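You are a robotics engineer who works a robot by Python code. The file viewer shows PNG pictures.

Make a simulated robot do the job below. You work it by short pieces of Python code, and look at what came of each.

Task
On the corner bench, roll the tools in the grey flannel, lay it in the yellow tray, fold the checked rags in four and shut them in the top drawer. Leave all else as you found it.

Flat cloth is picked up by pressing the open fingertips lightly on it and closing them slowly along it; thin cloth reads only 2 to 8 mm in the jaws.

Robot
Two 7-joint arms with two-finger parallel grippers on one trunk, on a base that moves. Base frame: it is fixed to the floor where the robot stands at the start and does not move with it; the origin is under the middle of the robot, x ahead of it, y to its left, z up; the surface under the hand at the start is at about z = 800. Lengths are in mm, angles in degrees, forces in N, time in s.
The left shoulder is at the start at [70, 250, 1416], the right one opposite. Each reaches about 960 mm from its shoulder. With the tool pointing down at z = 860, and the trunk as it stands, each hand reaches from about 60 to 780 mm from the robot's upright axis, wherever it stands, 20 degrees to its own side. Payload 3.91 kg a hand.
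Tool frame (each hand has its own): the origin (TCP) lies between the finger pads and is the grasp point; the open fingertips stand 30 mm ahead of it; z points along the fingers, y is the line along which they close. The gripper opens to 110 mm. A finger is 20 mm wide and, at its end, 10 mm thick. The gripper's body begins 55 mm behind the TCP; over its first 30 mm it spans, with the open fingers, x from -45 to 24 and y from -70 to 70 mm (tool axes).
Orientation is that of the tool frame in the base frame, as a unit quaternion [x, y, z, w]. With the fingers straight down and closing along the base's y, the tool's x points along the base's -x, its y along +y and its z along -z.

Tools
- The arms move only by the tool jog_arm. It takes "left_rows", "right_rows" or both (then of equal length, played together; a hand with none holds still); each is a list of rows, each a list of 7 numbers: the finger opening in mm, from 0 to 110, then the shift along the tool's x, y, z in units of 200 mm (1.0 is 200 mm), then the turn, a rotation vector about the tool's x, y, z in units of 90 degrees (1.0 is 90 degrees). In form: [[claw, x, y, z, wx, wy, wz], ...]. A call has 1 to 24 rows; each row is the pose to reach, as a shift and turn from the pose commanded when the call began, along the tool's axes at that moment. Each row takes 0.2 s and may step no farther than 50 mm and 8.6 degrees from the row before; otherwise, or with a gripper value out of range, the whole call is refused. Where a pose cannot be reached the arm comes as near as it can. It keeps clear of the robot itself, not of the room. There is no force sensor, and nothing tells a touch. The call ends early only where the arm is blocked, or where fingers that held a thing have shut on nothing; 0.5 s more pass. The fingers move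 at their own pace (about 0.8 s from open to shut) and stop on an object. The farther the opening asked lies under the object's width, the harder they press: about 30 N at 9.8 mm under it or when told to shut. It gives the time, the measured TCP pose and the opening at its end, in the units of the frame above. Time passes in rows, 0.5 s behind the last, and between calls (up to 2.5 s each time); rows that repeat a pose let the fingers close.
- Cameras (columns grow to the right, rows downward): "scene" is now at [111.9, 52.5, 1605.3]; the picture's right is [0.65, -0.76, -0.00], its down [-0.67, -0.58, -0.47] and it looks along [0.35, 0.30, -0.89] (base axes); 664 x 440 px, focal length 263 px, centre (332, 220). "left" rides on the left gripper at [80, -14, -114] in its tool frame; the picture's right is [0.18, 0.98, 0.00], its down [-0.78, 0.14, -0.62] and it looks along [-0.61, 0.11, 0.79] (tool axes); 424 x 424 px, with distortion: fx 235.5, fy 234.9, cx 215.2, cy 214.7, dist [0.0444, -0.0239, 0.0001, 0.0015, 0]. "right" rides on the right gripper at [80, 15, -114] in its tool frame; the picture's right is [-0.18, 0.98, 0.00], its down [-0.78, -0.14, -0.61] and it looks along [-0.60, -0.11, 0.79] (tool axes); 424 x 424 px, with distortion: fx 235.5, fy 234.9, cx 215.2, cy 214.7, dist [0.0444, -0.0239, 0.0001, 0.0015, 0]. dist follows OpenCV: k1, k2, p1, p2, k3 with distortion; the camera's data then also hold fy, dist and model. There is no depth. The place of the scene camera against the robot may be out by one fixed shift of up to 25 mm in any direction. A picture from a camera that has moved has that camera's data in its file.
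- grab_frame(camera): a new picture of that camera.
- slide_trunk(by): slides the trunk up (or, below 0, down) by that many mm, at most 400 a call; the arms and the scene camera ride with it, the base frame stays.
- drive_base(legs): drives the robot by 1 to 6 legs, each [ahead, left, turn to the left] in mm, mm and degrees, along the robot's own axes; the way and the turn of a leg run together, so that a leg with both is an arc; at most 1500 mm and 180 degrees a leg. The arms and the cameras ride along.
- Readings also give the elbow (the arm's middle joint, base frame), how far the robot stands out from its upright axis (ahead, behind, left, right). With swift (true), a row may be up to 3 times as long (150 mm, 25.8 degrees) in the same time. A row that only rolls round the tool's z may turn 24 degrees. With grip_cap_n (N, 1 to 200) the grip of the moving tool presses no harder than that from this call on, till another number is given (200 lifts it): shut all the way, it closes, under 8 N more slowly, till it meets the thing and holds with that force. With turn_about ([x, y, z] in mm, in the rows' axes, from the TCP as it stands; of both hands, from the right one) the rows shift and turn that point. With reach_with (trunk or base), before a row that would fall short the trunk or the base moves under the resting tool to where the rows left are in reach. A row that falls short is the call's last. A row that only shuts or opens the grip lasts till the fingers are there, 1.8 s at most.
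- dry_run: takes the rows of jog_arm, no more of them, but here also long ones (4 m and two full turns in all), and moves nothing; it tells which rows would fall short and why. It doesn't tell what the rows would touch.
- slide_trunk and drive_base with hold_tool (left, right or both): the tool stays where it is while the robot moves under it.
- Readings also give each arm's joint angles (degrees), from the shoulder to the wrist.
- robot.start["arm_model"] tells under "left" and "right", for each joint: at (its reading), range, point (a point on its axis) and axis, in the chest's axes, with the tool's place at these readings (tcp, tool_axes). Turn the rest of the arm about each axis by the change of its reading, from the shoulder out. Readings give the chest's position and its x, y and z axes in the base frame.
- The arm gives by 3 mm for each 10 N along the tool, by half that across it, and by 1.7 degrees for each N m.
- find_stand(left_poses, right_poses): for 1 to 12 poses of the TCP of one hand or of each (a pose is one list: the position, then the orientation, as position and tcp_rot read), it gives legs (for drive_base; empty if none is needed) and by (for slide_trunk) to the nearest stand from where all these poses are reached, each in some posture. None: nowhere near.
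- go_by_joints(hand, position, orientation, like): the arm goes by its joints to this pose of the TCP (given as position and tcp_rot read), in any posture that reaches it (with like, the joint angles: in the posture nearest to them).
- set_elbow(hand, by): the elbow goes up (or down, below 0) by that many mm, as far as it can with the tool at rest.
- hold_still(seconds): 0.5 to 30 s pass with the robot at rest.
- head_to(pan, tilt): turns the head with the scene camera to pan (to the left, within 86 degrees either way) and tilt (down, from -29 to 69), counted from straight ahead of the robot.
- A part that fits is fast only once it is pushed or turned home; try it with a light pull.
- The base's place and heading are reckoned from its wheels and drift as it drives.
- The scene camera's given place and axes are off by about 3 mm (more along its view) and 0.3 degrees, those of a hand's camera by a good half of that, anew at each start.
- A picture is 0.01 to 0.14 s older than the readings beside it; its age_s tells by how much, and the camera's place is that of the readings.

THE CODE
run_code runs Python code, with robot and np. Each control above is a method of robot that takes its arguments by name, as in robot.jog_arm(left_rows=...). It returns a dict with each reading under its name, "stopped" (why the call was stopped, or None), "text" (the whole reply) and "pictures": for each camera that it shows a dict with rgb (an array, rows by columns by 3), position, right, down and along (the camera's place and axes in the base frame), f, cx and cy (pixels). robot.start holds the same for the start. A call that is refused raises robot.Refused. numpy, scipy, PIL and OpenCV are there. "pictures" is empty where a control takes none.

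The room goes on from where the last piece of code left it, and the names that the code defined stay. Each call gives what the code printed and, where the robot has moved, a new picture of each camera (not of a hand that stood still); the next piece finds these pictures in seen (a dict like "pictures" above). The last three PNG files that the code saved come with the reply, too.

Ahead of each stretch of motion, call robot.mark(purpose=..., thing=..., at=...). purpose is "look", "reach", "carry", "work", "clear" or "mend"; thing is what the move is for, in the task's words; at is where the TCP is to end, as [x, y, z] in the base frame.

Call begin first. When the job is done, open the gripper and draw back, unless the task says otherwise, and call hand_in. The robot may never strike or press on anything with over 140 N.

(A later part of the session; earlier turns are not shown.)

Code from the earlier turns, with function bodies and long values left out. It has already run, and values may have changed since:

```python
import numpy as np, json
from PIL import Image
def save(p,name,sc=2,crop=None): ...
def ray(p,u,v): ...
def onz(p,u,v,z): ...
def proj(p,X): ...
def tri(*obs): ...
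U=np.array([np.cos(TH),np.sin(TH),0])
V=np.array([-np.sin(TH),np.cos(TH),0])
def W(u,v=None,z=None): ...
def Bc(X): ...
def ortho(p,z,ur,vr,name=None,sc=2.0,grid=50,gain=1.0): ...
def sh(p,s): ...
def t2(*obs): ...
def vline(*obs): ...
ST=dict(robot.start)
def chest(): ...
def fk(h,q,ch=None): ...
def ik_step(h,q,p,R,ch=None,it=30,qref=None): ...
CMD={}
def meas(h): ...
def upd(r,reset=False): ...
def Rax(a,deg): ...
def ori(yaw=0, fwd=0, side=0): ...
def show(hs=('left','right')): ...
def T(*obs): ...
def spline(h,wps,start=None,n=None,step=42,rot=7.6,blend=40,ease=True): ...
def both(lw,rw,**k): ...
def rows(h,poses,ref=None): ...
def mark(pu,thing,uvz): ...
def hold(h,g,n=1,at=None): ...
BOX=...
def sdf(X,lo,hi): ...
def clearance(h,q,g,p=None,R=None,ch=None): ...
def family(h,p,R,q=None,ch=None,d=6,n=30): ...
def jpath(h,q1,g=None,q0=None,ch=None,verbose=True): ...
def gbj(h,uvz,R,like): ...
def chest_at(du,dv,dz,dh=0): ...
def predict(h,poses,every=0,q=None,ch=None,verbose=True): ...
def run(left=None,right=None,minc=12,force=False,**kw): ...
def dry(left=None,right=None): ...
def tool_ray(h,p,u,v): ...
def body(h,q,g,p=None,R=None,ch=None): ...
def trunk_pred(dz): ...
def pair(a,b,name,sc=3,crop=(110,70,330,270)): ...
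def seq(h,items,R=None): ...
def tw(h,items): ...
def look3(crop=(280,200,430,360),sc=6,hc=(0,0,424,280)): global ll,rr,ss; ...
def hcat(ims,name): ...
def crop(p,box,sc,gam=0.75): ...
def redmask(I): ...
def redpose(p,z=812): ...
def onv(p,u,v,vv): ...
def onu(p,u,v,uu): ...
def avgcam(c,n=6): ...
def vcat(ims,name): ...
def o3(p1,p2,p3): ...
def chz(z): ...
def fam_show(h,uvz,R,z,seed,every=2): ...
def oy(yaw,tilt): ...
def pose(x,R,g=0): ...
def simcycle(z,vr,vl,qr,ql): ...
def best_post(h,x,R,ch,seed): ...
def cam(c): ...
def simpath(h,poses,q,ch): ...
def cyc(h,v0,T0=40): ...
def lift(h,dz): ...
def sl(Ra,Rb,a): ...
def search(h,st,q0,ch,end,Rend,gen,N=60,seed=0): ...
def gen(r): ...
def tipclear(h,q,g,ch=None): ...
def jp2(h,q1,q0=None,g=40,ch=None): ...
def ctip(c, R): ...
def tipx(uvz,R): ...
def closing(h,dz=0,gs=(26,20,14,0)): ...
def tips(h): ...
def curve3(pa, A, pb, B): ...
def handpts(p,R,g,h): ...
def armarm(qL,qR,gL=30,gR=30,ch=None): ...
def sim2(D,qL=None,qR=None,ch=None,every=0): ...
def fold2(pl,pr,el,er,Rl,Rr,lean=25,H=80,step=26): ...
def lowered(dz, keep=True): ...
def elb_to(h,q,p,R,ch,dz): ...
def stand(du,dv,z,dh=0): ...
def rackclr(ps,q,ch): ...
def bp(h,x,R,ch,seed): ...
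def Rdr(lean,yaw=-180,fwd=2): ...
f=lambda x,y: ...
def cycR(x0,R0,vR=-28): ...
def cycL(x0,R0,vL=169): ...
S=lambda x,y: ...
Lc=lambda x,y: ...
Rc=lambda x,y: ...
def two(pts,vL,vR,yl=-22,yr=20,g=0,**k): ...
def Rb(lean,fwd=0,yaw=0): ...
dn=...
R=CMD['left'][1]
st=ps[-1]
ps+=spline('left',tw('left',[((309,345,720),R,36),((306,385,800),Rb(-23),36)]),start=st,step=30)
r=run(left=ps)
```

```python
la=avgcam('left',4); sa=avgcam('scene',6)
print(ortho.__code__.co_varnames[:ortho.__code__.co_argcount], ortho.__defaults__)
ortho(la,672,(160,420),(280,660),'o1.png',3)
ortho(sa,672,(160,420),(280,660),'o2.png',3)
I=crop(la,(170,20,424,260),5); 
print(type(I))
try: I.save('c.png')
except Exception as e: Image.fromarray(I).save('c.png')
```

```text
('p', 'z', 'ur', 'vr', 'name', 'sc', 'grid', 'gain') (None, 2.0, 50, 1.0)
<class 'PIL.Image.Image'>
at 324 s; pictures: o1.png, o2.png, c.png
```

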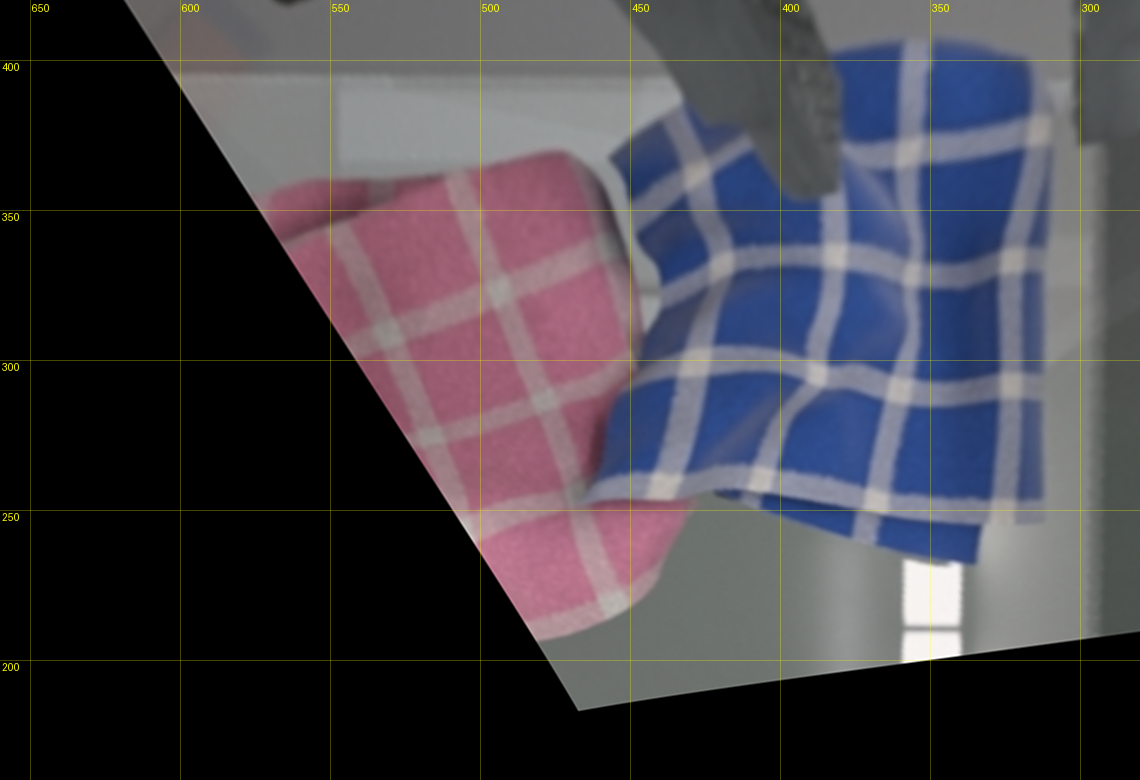

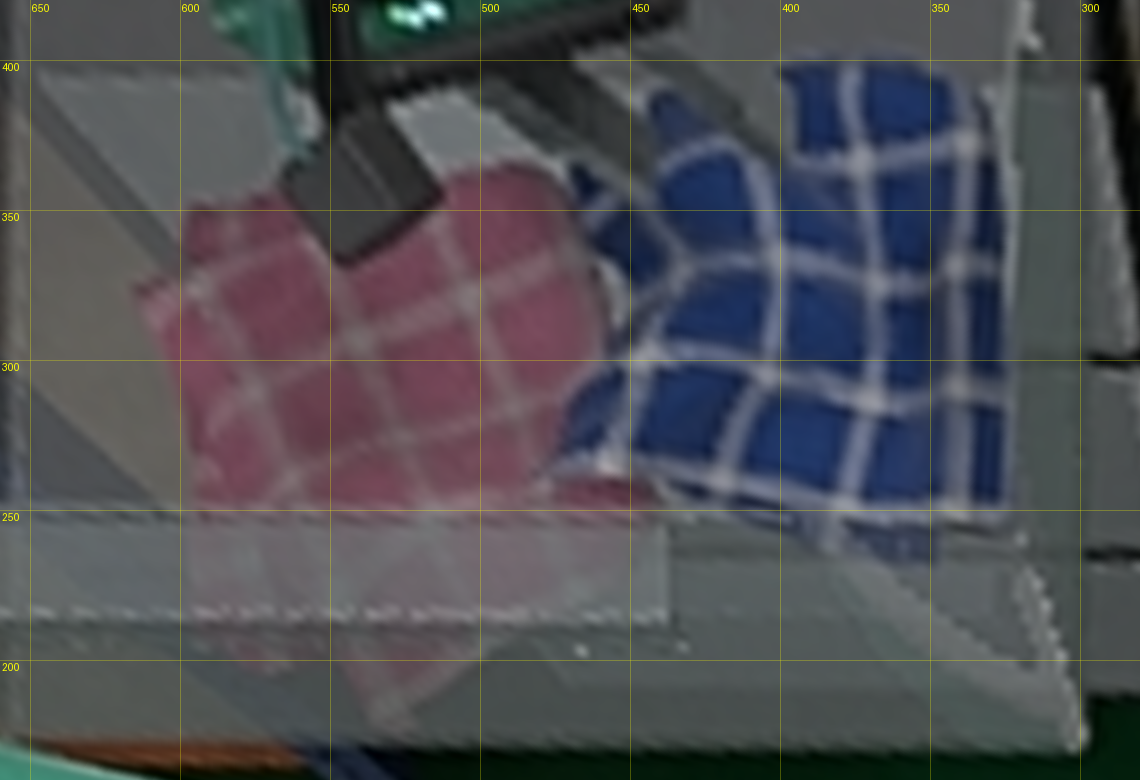

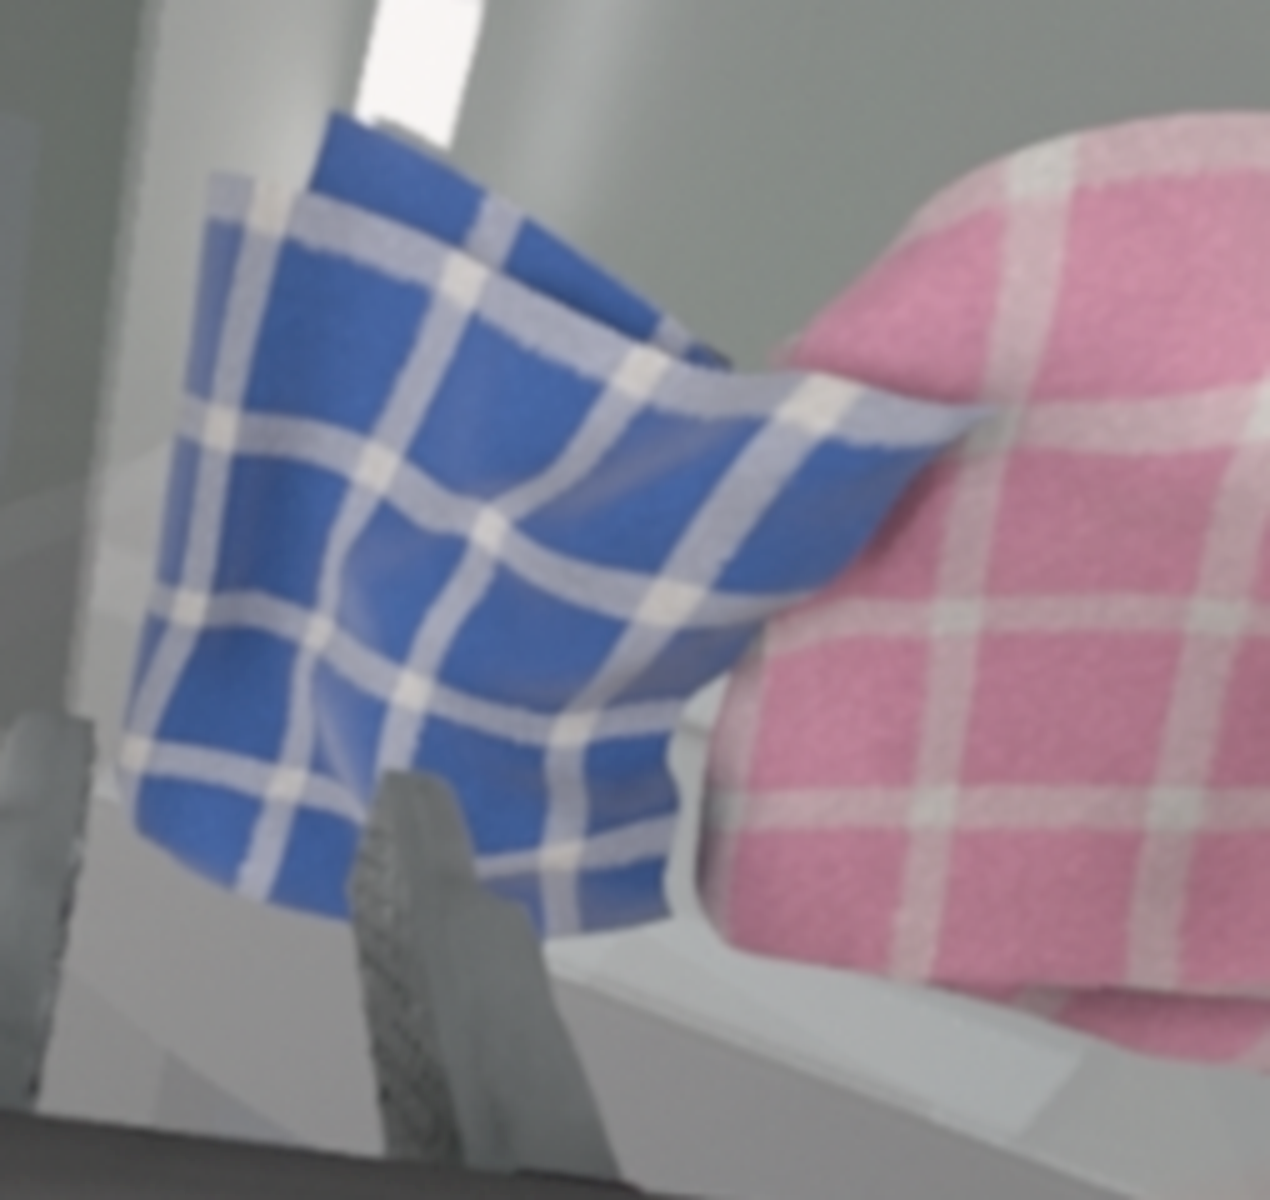

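```python
print(BOX)
for yaw in (90,-90):
  for fwd,side in ((10,0),(14,0),(10,-8),(14,-8)):
    R=ori(yaw,fwd,side)
    ps=spline('left',tw('left',[((325,470,830),sl(CMD['left'][1],R,0.55),40),((332,530,780),R,46),((342,530,668),R,46)]),rot=8)
    print(yaw,fwd,side); predict('left',ps)
```

```text
{'wallR': ((-2000, -900, 0), (2000, -388, 3000)), 'wallB': ((788, -2000, 0), (1500, 2000, 3000)), 'shelf': ((495, -400, 1183), (800, 233, 1207)), 'panel': ((765, -400, 1183), (800, 233, 1420)), 'bench': ((318, -390, 770), (795, 236, 800)), 'cab': ((398, 278, 0), (795, 660, 890)), 'rack': ((330, 740, 0), (800, 1700, 2200)), 'tray': ((646, -386, 780), (782, -60, 833)), 'bracketL': ((525, 190, 1160), (800, 220, 1190)), 'bracketR': ((525, -380, 1160), (800, -345, 1190)), 'lamp': ((520, -330, 1170), (600, 170, 1190)), 'drF': ((146, 286, 670), (176, 652, 874)), 'drR': ((170, 286, 670), (400, 296, 874)), 'drL': ((170, 642, 670), (400, 652, 874)), 'drFloor': ((170, 286, 600), (780, 652, 660))}
90 10 0
 pred left 16 rows; worst (16.6, 'body', 'cab', 15) ikerr 0 jmargin (26, 7) j2min 51 elb v 722..781 end elb [  82.1  722.  1115. ] q [ 20.  51. -62.  79.  44. -47. 141.]
90 14 0
 pred left 15 rows; worst (23.2, 'body', 'cab', 14) ikerr 0 jmargin (23, 7) j2min 51 elb v 726..784 end elb [  71.2  726.3 1112. ] q [ 18.  51. -61.  80.  37. -45. 145.]
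90 10 -8
 pred left 15 rows; worst (16.6, 'body', 'cab', 14) ikerr 0 jmargin (31, 7) j2min 53 elb v 733..787 end elb [  79.5  733.  1125.4] q [ 20.  53. -63.  77.  55. -38. 133.]
90 14 -8
 pred left 15 rows; worst (21.9, 'fore', 'drL', 14) ikerr 0 jmargin (27, 7) j2min 53 elb v 737..791 end elb [  68.9  737.3 1122.8] q [ 17.  53. -61.  79.  48. -35. 138.]
-90 10 0
 pred left 16 rows; worst (4.0, 'cam', 'drL', 13) ikerr 0 jmargin (43, 4) j2min 53 elb v 719..768 end elb [ 131.8  719.2 1155.9] q [ 36.  53. -88.  79.  48. -39. -28.]
-90 14 0
 pred left 16 rows; worst (4.0, 'cam', 'drL', 13) ikerr 0 jmargin (42, 4) j2min 54 elb v 723..772 end elb [ 127.4  723.2 1156.2] q [ 35.  54. -88.  80.  39. -37. -21.]
-90 10 -8
 pred left 16 rows; worst (-14.9, 'cam', 'drL', 13) ikerr 0 jmargin (43, 4) j2min 55 elb v 730..780 end elb [ 122.   730.5 1160. ] q [ 34.  55. -86.  77.  58. -31. -38.]
-90 14 -8
 pred left 16 rows; worst (-14.4, 'cam', 'drL', 13) ikerr 0 jmargin (42, 4) j2min 56 elb v 734..783 end elb [ 118.1  734.3 1161.1] q [ 33.  56. -87.  79.  48. -28. -28.]
at 324 s; pictures: none, as the robot has not moved
```

```python
R=ori(90,10,0)
mark('mend','pink checked rag',(328,525,795))
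ps=spline('left',tw('left',[((322,470,820),sl(CMD['left'][1],R,0.55),42),((333,525,765),R,48)]),rot=8.2)
r=run(left=ps)
la=avgcam('left',4)
ortho(la,672,(160,420),(380,660),'o1.png',3.5)
crop(la,(0,0,424,300),3).save('c.png')
```

```text
pred left 13 rows; worst (20.2, 'body', 'cab', 8) ikerr 0 jmargin (26, 7) j2min 59 elb v 748..778 end elb [  77.2  764.9 1166.2] q [ 21.  60. -60.  96.  45. -56. 146.]
dry: every row is in reach
left tcp [327.4 524.8 794.8] err [-0.3 -0.2  0.3] w 45.8 elb [  76.9  767.5 1166. ] q [ 20.9  60.4 -59.6  96.6  44.6 -56.1 146.2]
chest [-222.7  238.6 1360.5] t 327.2 stopped None
at 327 s; pictures: scene, left, o1.png, c.png
```

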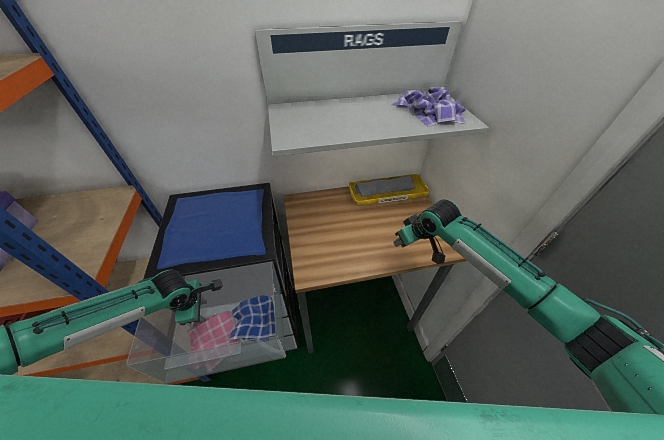

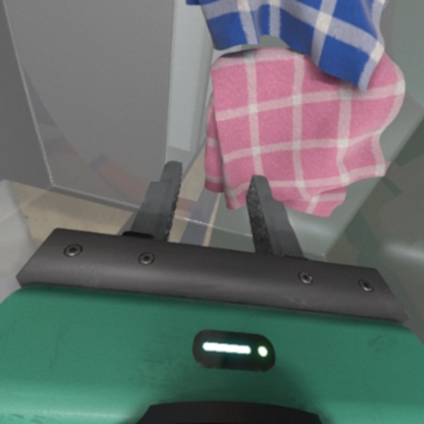

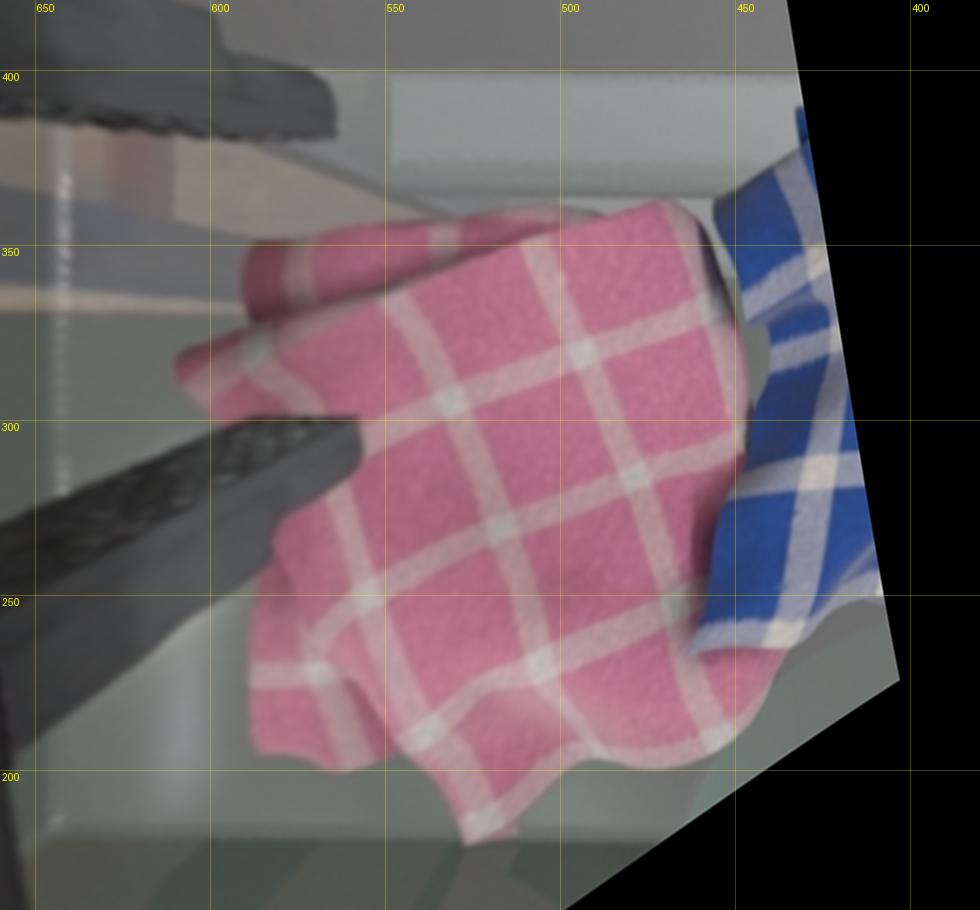

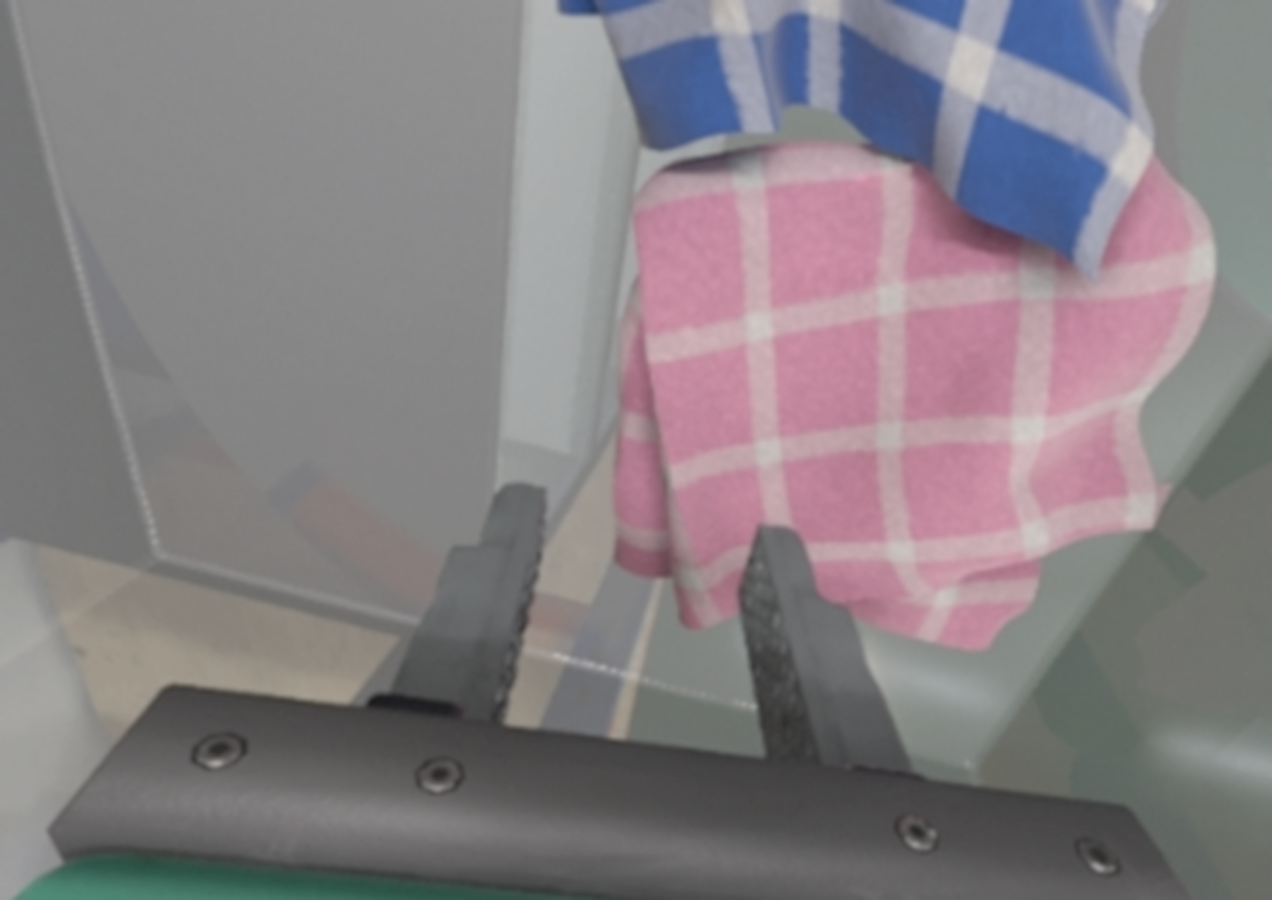

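```python
print('cam',Bc(np.array(la['position'])))
sa=avgcam('scene',4)
crop(sa,(130,230,300,390),7).save('c.png')
```

```text
cam [321.5 444.  909.7]
at 327 s; pictures: c.png
```

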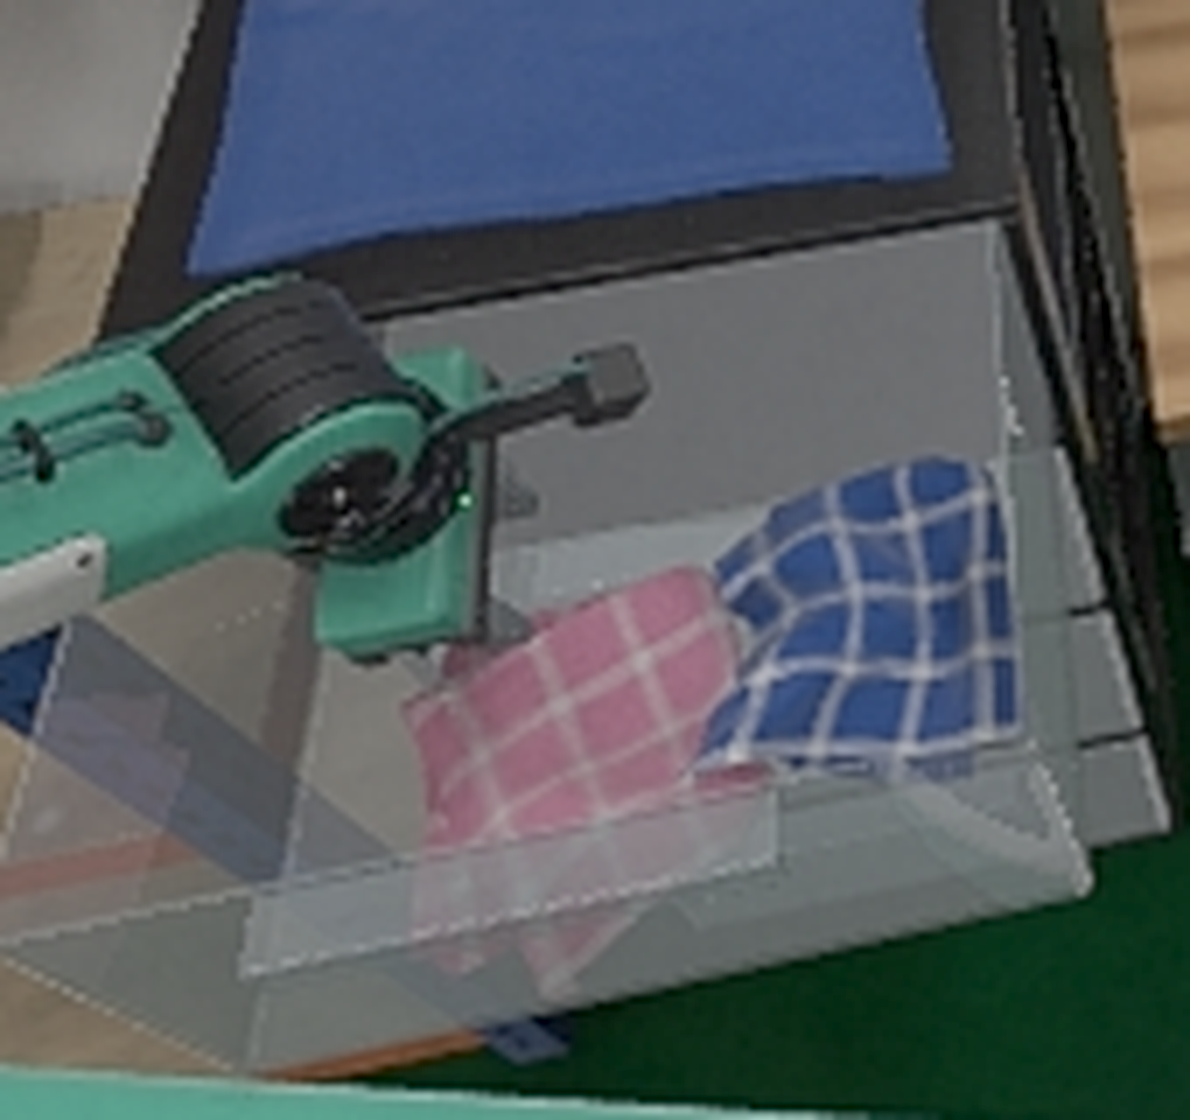

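```python
q=np.array(ST['left_joint angles']); t,Rt,pts,ax=fk('left',q)
print([np.round(Rt.T@(p-t)) for p in pts[3:]])
BOX0=dict(BOX)
BOX['cab']=((398,278,866),(795,660,890)); BOX['cabR']=((398,278,0),(795,298,890)); BOX['cabL']=((398,640,0),(795,660,890))
for fwd,side in ((0,0),(2,0),(4,0),(2,-10),(2,10)):
    R=ori(90,fwd,side)
    ps=spline('left',tw('left',[((334,525,705),ori(90,(fwd+10)/2,side/2),46),((341,525,666),R,46)]),step=20)
    print(fwd,side); c,e,qq=predict('left',ps); print('   wrist',Bc(fk('left',qq)[2][5]))
# project wrist centre and 50 mm ring in scene picture for size check
def proj(p,X):
    d=np.array(X)-np.array(p['position']); x=d@np.array(p['right']); y=d@np.array(p['down']); z=d@np.array(p['along'])
    return p['cx']+p['f']*x/z,p['cy']+p['f']*y/z
from PIL import ImageDraw
box=(150,255,240,335); sc=12
I=crop(sa,box,sc); D=ImageDraw.Draw(I)
for c0,rad,col in ((pts[5],50,'red'),(pts[5]+Rt[:,2]*60,42,'yellow')):
    for a in np.linspace(0,2*np.pi,40):
        x,y=proj(sa,c0+rad*(np.cos(a)*U+np.sin(a)*V)); x=(x+.5-box[0])*sc; y=(y+.5-box[1])*sc; D.ellipse((x-3,y-3,x+3,y+3),fill=col)
I.save('c.png')
```

```text
[array([-241.,  178., -408.]), array([-173.,  116., -330.]), array([   0.,   -0., -190.]), array([   0.,   -0., -135.])]
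0 0
 pred left 6 rows; worst (1.4, 'wrist', 'cab', 5) ikerr 0 jmargin (27, 7) j2min 48 elb v 703..759 end elb [ 101.   702.8 1109.4] q [ 24.  48. -62.  73.  56. -55. 130.]
   wrist [338.6 523.6 888.7]
2 0
 pred left 6 rows; worst (9.0, 'wrist', 'cab', 5) ikerr 0 jmargin (27, 7) j2min 49 elb v 707..760 end elb [  97.2  706.7 1110.2] q [ 24.  49. -62.  74.  54. -53. 132.]
   wrist [331.  523.6 888.5]
4 0
 pred left 6 rows; worst (16.7, 'wrist', 'cab', 5) ikerr 0 jmargin (27, 7) j2min 49 elb v 710..760 end elb [  93.4  710.2 1110.8] q [ 23.  49. -62.  75.  51. -52. 134.]
   wrist [323.3 523.6 888.1]
2 -10
 pred left 7 rows; worst (9.1, 'wrist', 'cab', 6) ikerr 0 jmargin (27, 7) j2min 51 elb v 720..762 end elb [  88.6  719.6 1116.9] q [ 22.  51. -61.  72.  67. -46. 120.]
   wrist [330.9 561.8 885.2]
2 10
 pred left 7 rows; worst (9.0, 'wrist', 'cab', 6) ikerr 0 jmargin (27, 7) j2min 45 elb v 688..759 end elb [ 106.8  687.6 1099.9] q [ 25.  45. -64.  74.  43. -62. 140.]
   wrist [331.  485.4 885.2]
at 327 s; pictures: c.png
```

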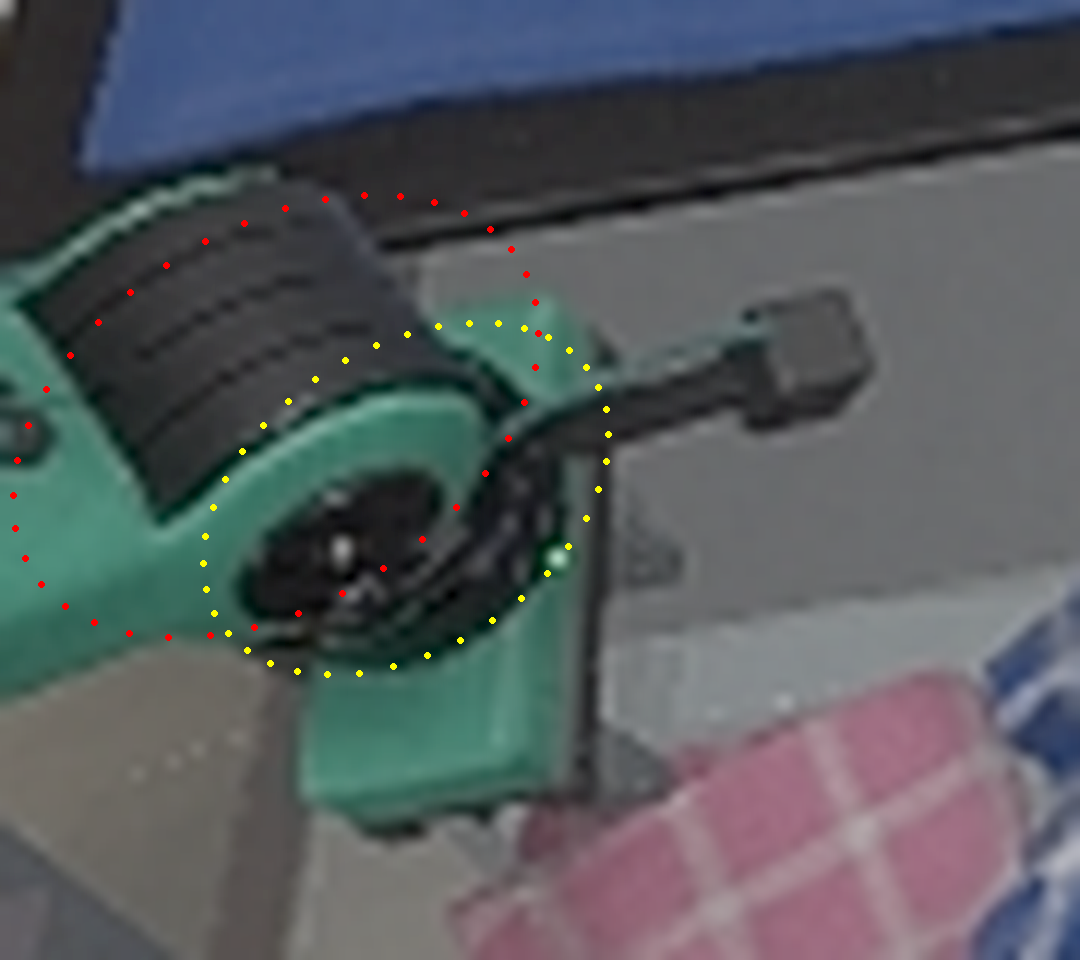

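```python
R=ori(90,1.5,0)
mark('mend','pink checked rag',(340,525,696))
ps=spline('left',tw('left',[((337,525,705),ori(90,5,0),47),((342,525,671),R,47)]),step=25)
r=run(left=ps,minc=5)
la=avgcam('left',3)
crop(la,(60,40,400,260),4).save('c.png')
```

```text
pred left 5 rows; worst (6.3, 'wrist', 'cab', 4) ikerr 0 jmargin (28, 7) j2min 49 elb v 708..758 end elb [  98.4  708.  1112.4] q [ 24.  49. -62.  75.  54. -54. 132.]
dry: every row is in reach
left tcp [340.6 524.4 702. ] err [-0.6 -0.6  1. ] w 45.8 elb [  97.3  710.5 1112.1] q [ 23.9  49.  -62.4  75.   53.9 -54.3 132.3]
chest [-222.9  238.3 1360. ] t 328.7 stopped None
at 329 s; pictures: scene, left, c.png
```

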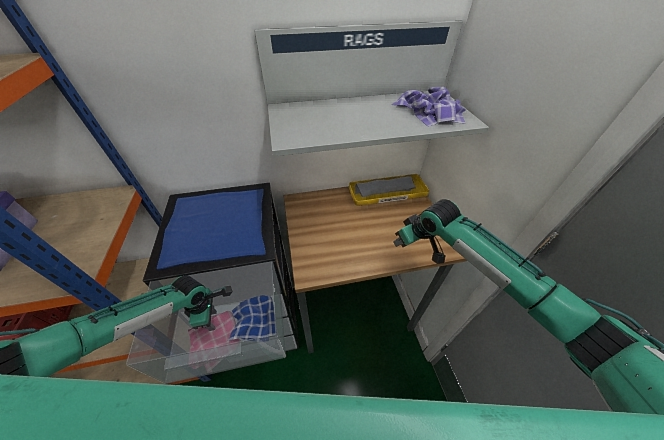

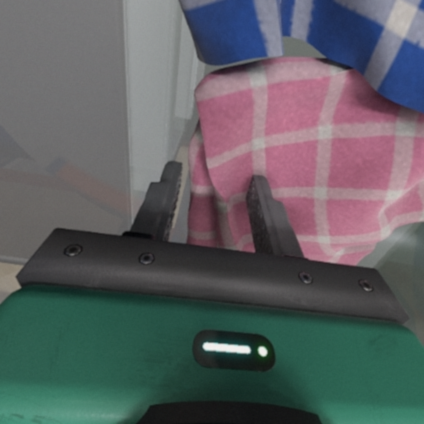

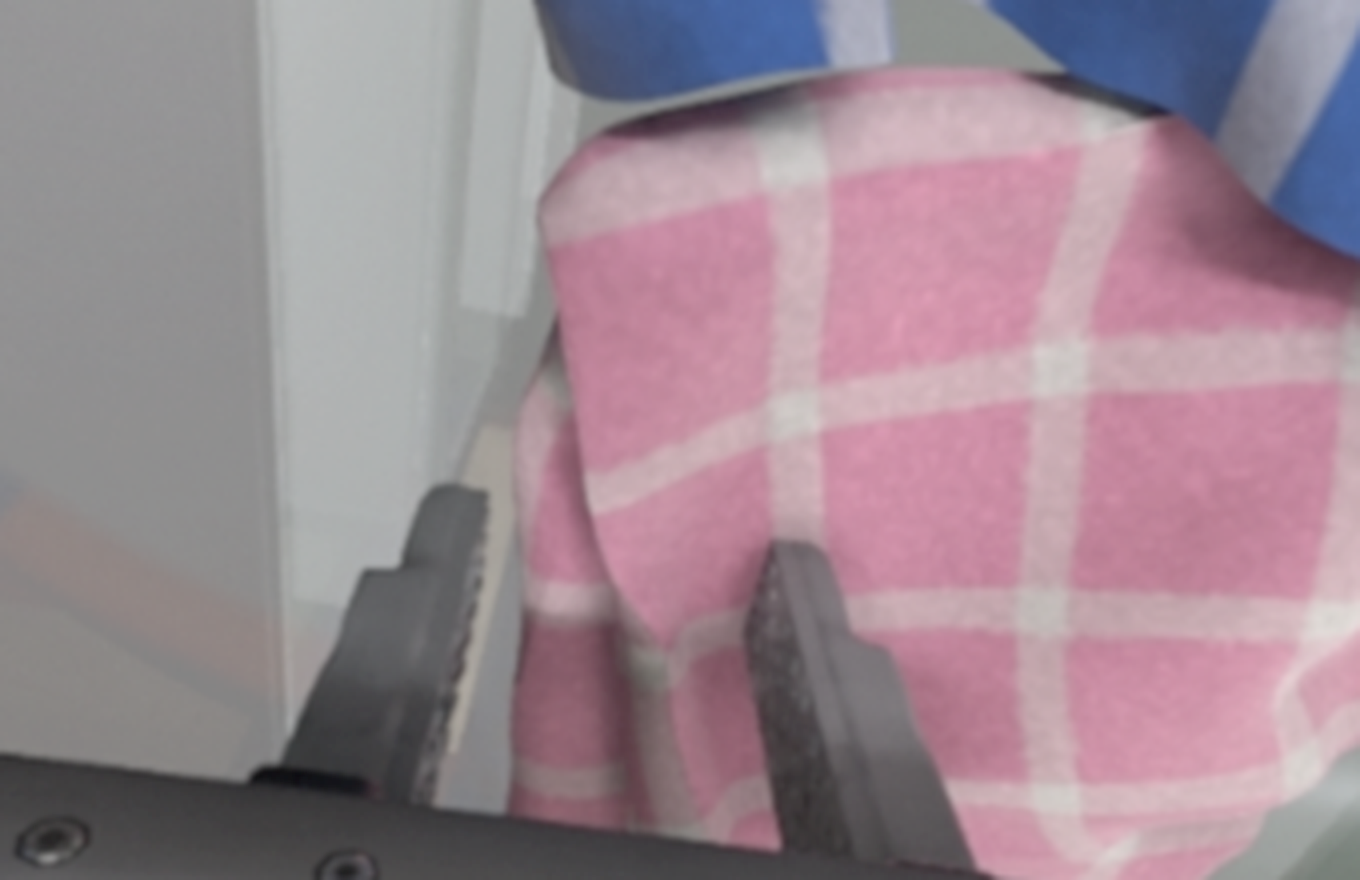

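```python
r=run(left=[pose((342,525,663),R,47)],minc=5)
la=avgcam('left',3)
crop(la,(60,40,400,260),4).save('c.png')
```

```text
pred left 1 rows; worst (6.1, 'wrist', 'cab', 0) ikerr 0 jmargin (41, 7) j2min 48 elb v 703..703 end elb [  98.6  703.4 1108. ] q [ 24.  48. -63.  73.  54. -54. 131.]
dry: every row is in reach
left tcp [341.6 524.3 700.4] err [ 0.4 -0.7  7.4] w 46.1 elb [  99.7  707.2 1110. ] q [ 24.2  48.4 -62.3  73.8  54.7 -54.6 131.2]
chest [-224.6  237.4 1360.5] t 329.3 stopped None
at 329 s; pictures: scene, c.png
```

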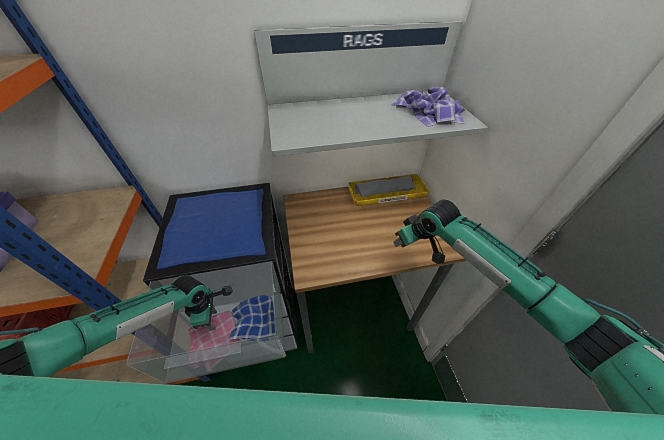

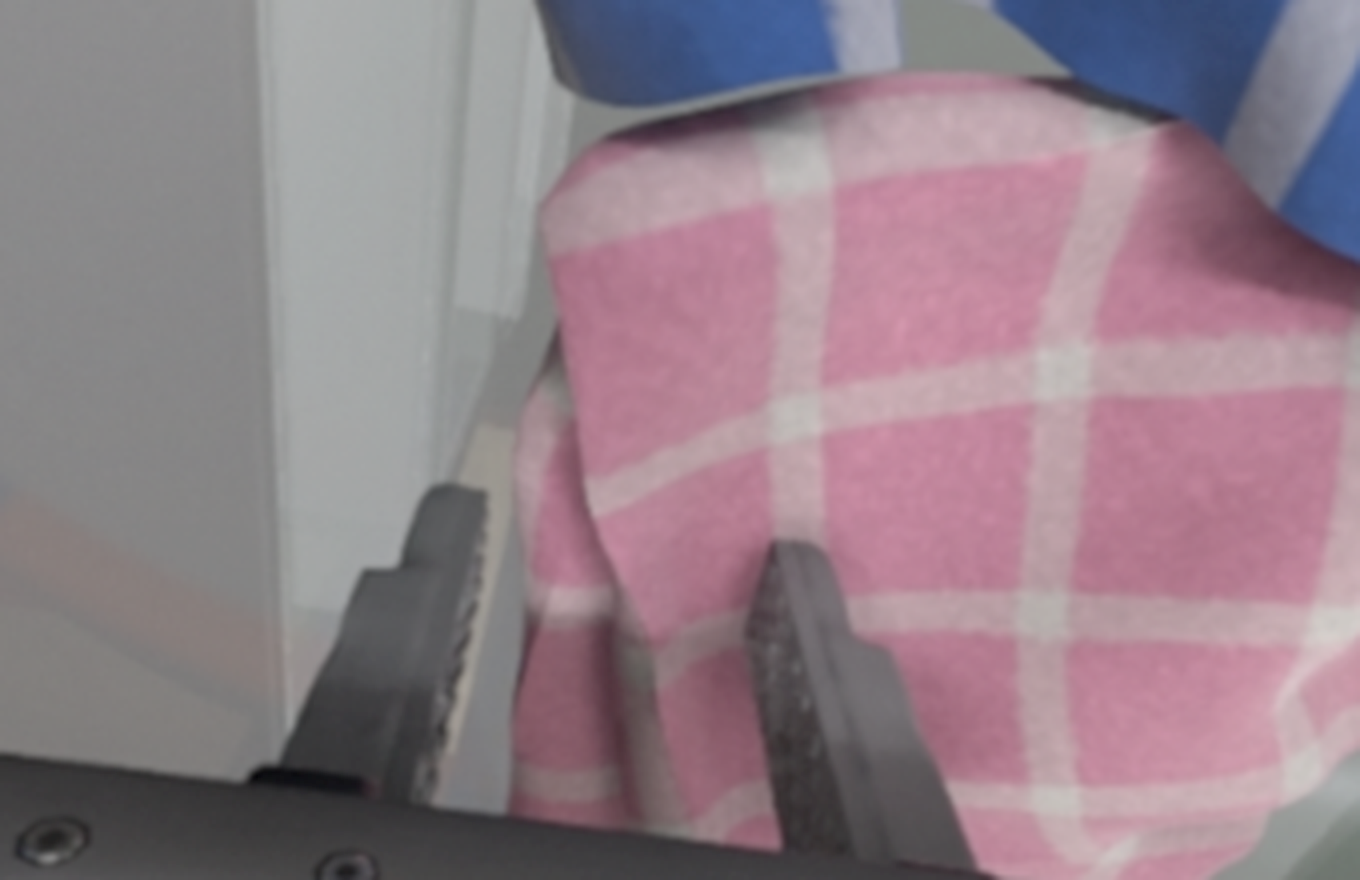

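```python
ps=[pose((340,525,667.5),R,39),pose((338,525,667.5),R,31),pose((336.5,525,667.5),R,23),pose((335,525,668),R,15),pose((334,525,669),R,0),pose((334,525,672),R,0)]
r=run(left=ps,minc=5,grip_cap_n=30)
la=avgcam('left',3)
crop(la,(60,40,400,260),4).save('c.png')
```

```text
pred left 6 rows; worst (7.8, 'wrist', 'cab', 0) ikerr 0 jmargin (39, 7) j2min 48 elb v 705..710 end elb [  93.7  710.4 1114.2] q [ 23.  49. -62.  76.  54. -54. 133.]
dry: every row is in reach
left tcp [333.1 524.1 704.9] err [-0.1 -0.9  2.9] w 3.5 elb [  94.4  715.1 1114.1] q [ 23.   49.7 -62.1  76.7  53.4 -54.6 133.3]
chest [-223.3  238.  1360.2] t 330.9 stopped None
at 331 s; pictures: scene, left, c.png
```

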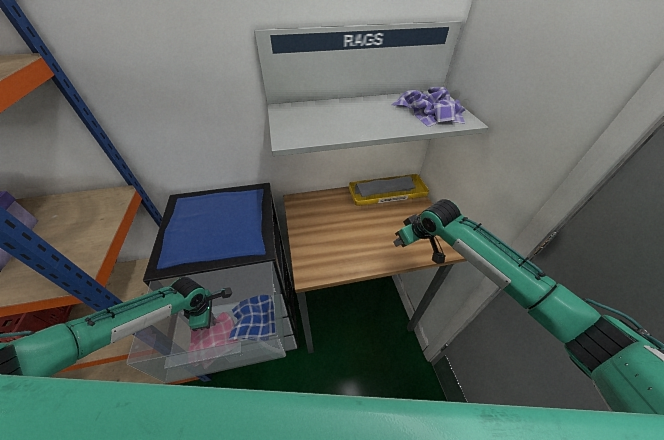

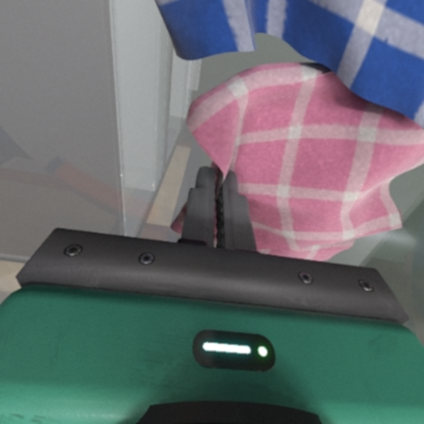

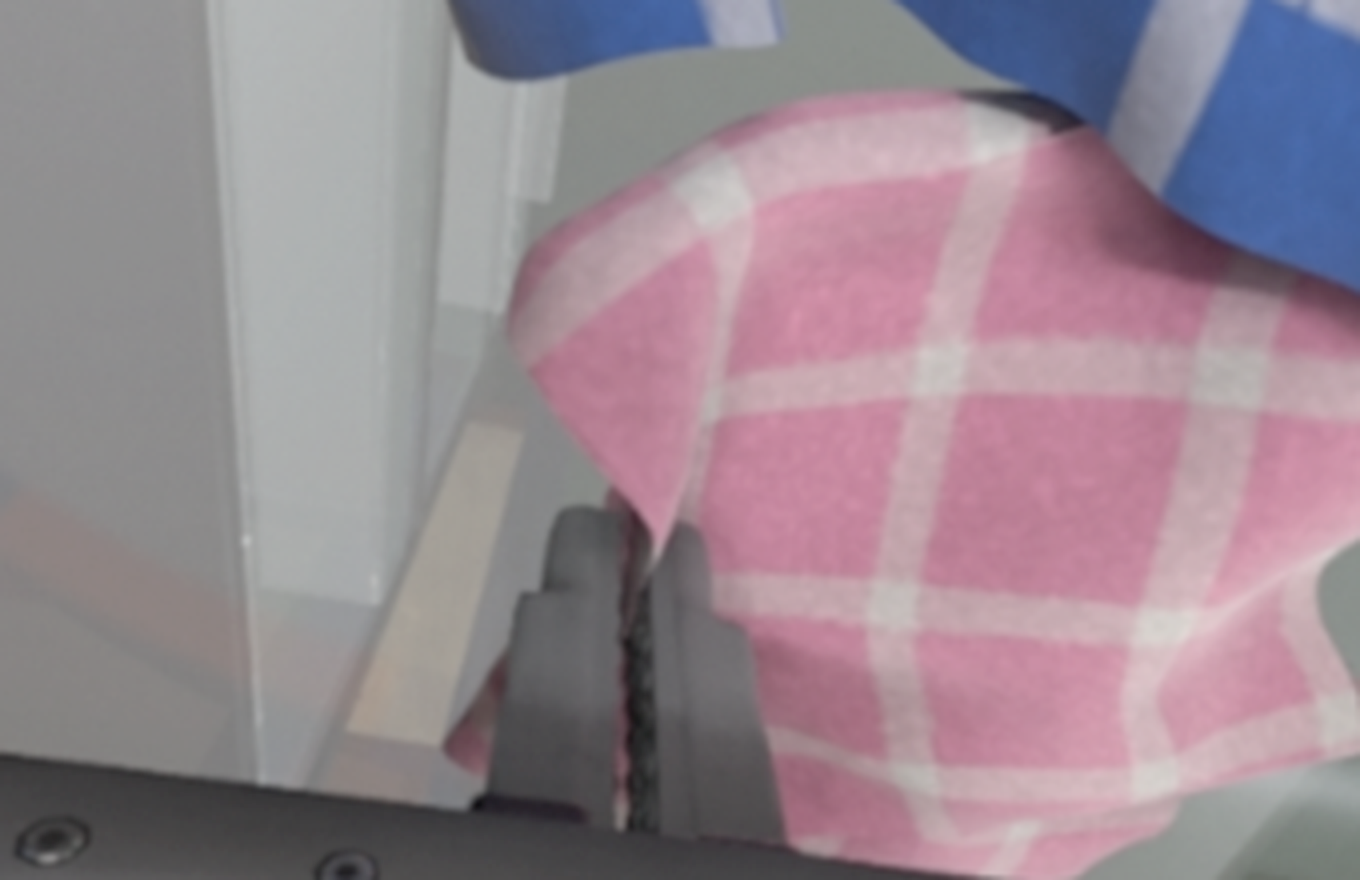

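```python
ps=spline('left',tw('left',[((326,535,690),R,0),((308,550,725),ori(90,1.5,0),0)]),step=18)
r=run(left=ps,minc=5)
la=avgcam('left',3); sa=avgcam('scene',3)
crop(la,(60,0,424,260),3.5).save('c.png'); crop(sa,(160,280,290,375),9).save('s0.png')
```

```text
pred left 5 rows; worst (19.4, 'wrist', 'cab', 0) ikerr 0 jmargin (35, 7) j2min 51 elb v 719..758 end elb [  76.5  758.1 1156.4] q [ 20.  59. -61.  89.  54. -56. 137.]
dry: every row is in reach
left tcp [306.9 550.  755.1] err [-0.3  0.   0.1] w 3.2 elb [  78.6  760.2 1157.8] q [ 21.   58.9 -61.8  88.9  54.4 -55.8 137.4]
chest [-222.6  238.6 1361.2] t 332.3 stopped None
at 332 s; pictures: scene, left, c.png, s0.png
```

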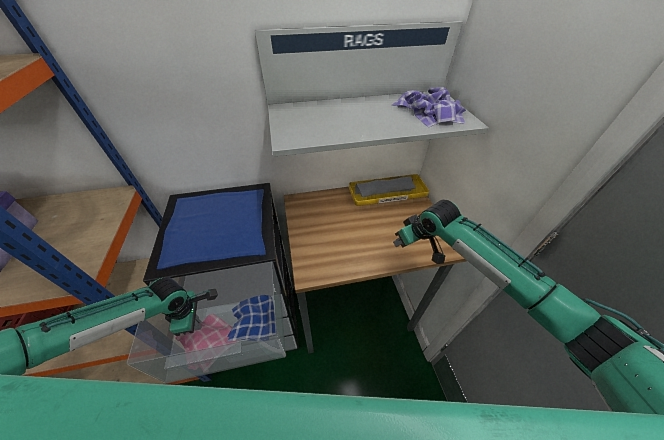

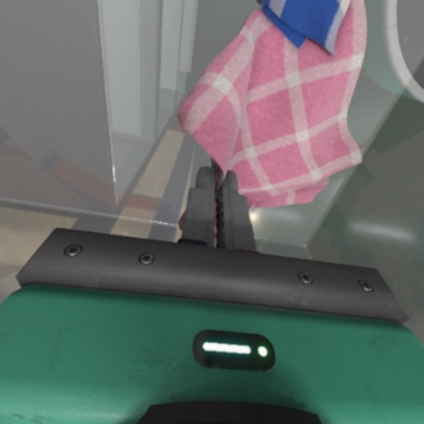

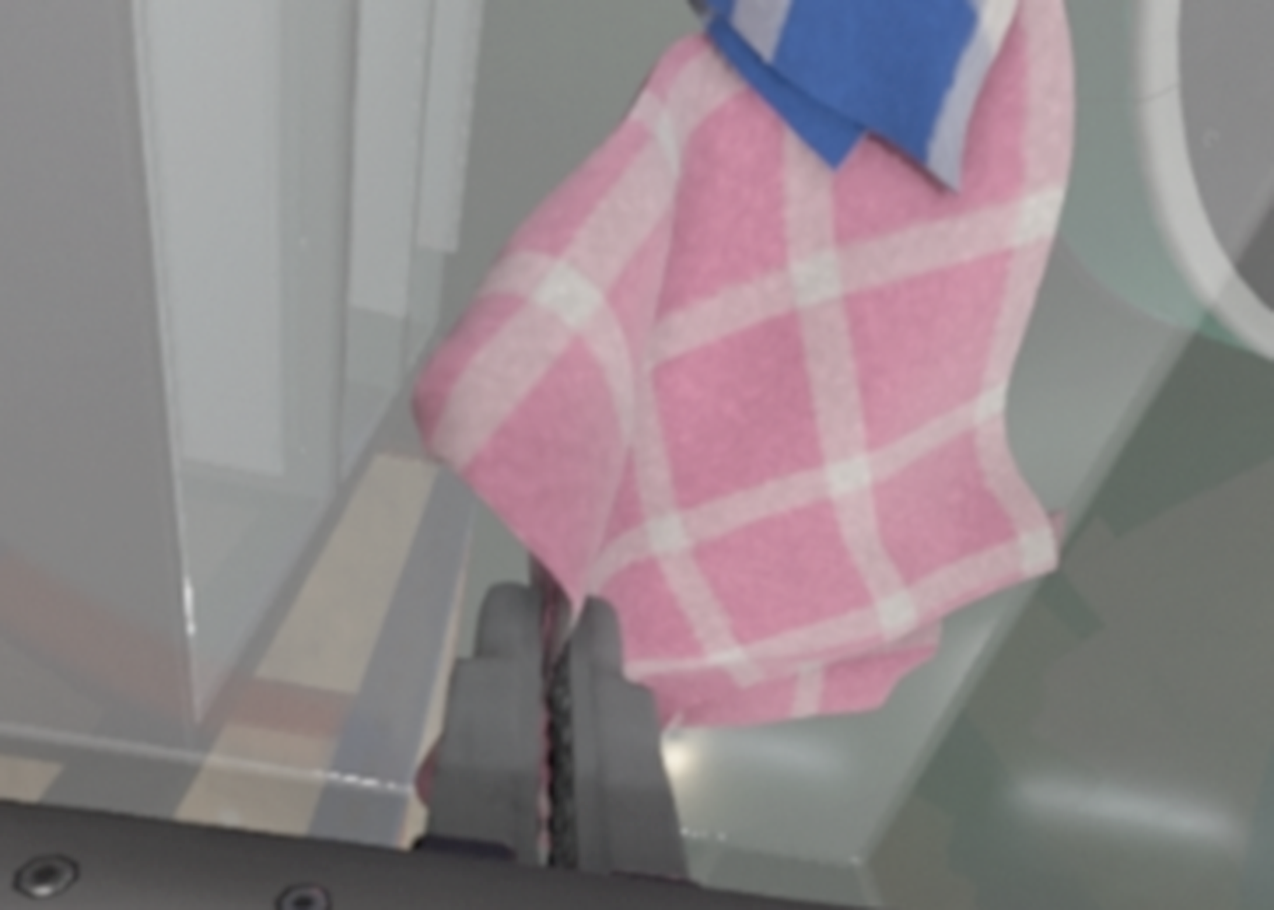

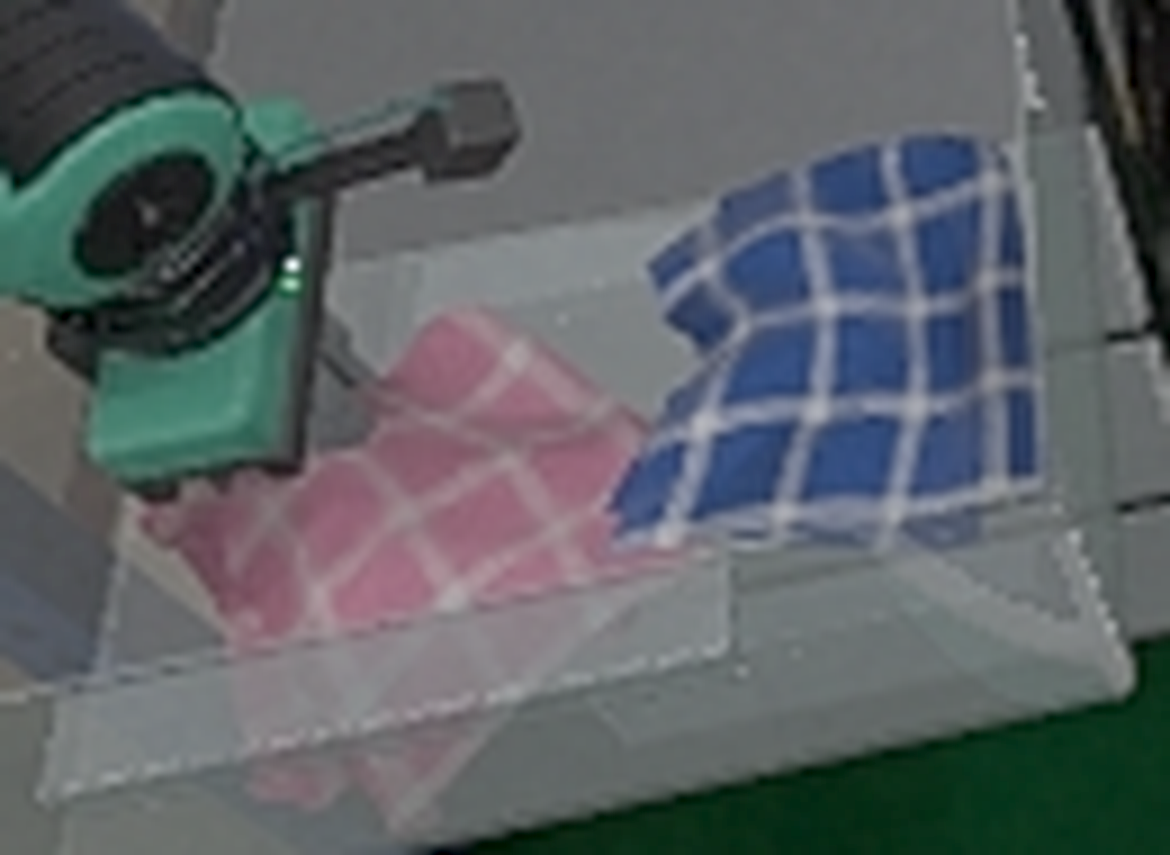

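```python
ps=spline('left',tw('left',[((303,575,760),ori(90,1.5,0),0),((300,578,820),ori(90,0,0),0),((300,572,875),ori(90,0,0),0)]),step=22)
r=run(left=ps,minc=5)
la=avgcam('left',3); sa=avgcam('scene',3)
crop(la,(60,0,424,260),3.5).save('c.png'); crop(sa,(140,260,290,385),8).save('s0.png')
```

```text
pred left 9 rows; worst (20.6, 'body', 'drL', 3) ikerr 0 jmargin (33, 7) j2min 60 elb v 765..812 end elb [  65.3  811.8 1255.6] q [ 25.  75. -57. 108.  65. -66. 139.]
dry: every row is in reach
left tcp [299.9 572.3 905. ] err [-0.1  0.3  0. ] w 3.2 elb [  62.4  814.1 1253. ] q [ 23.4  74.4 -55.4 108.1  65.  -66.3 138.8]
chest [-222.5  238.7 1361.2] t 334.6 stopped None
at 335 s; pictures: scene, left, c.png, s0.png
```

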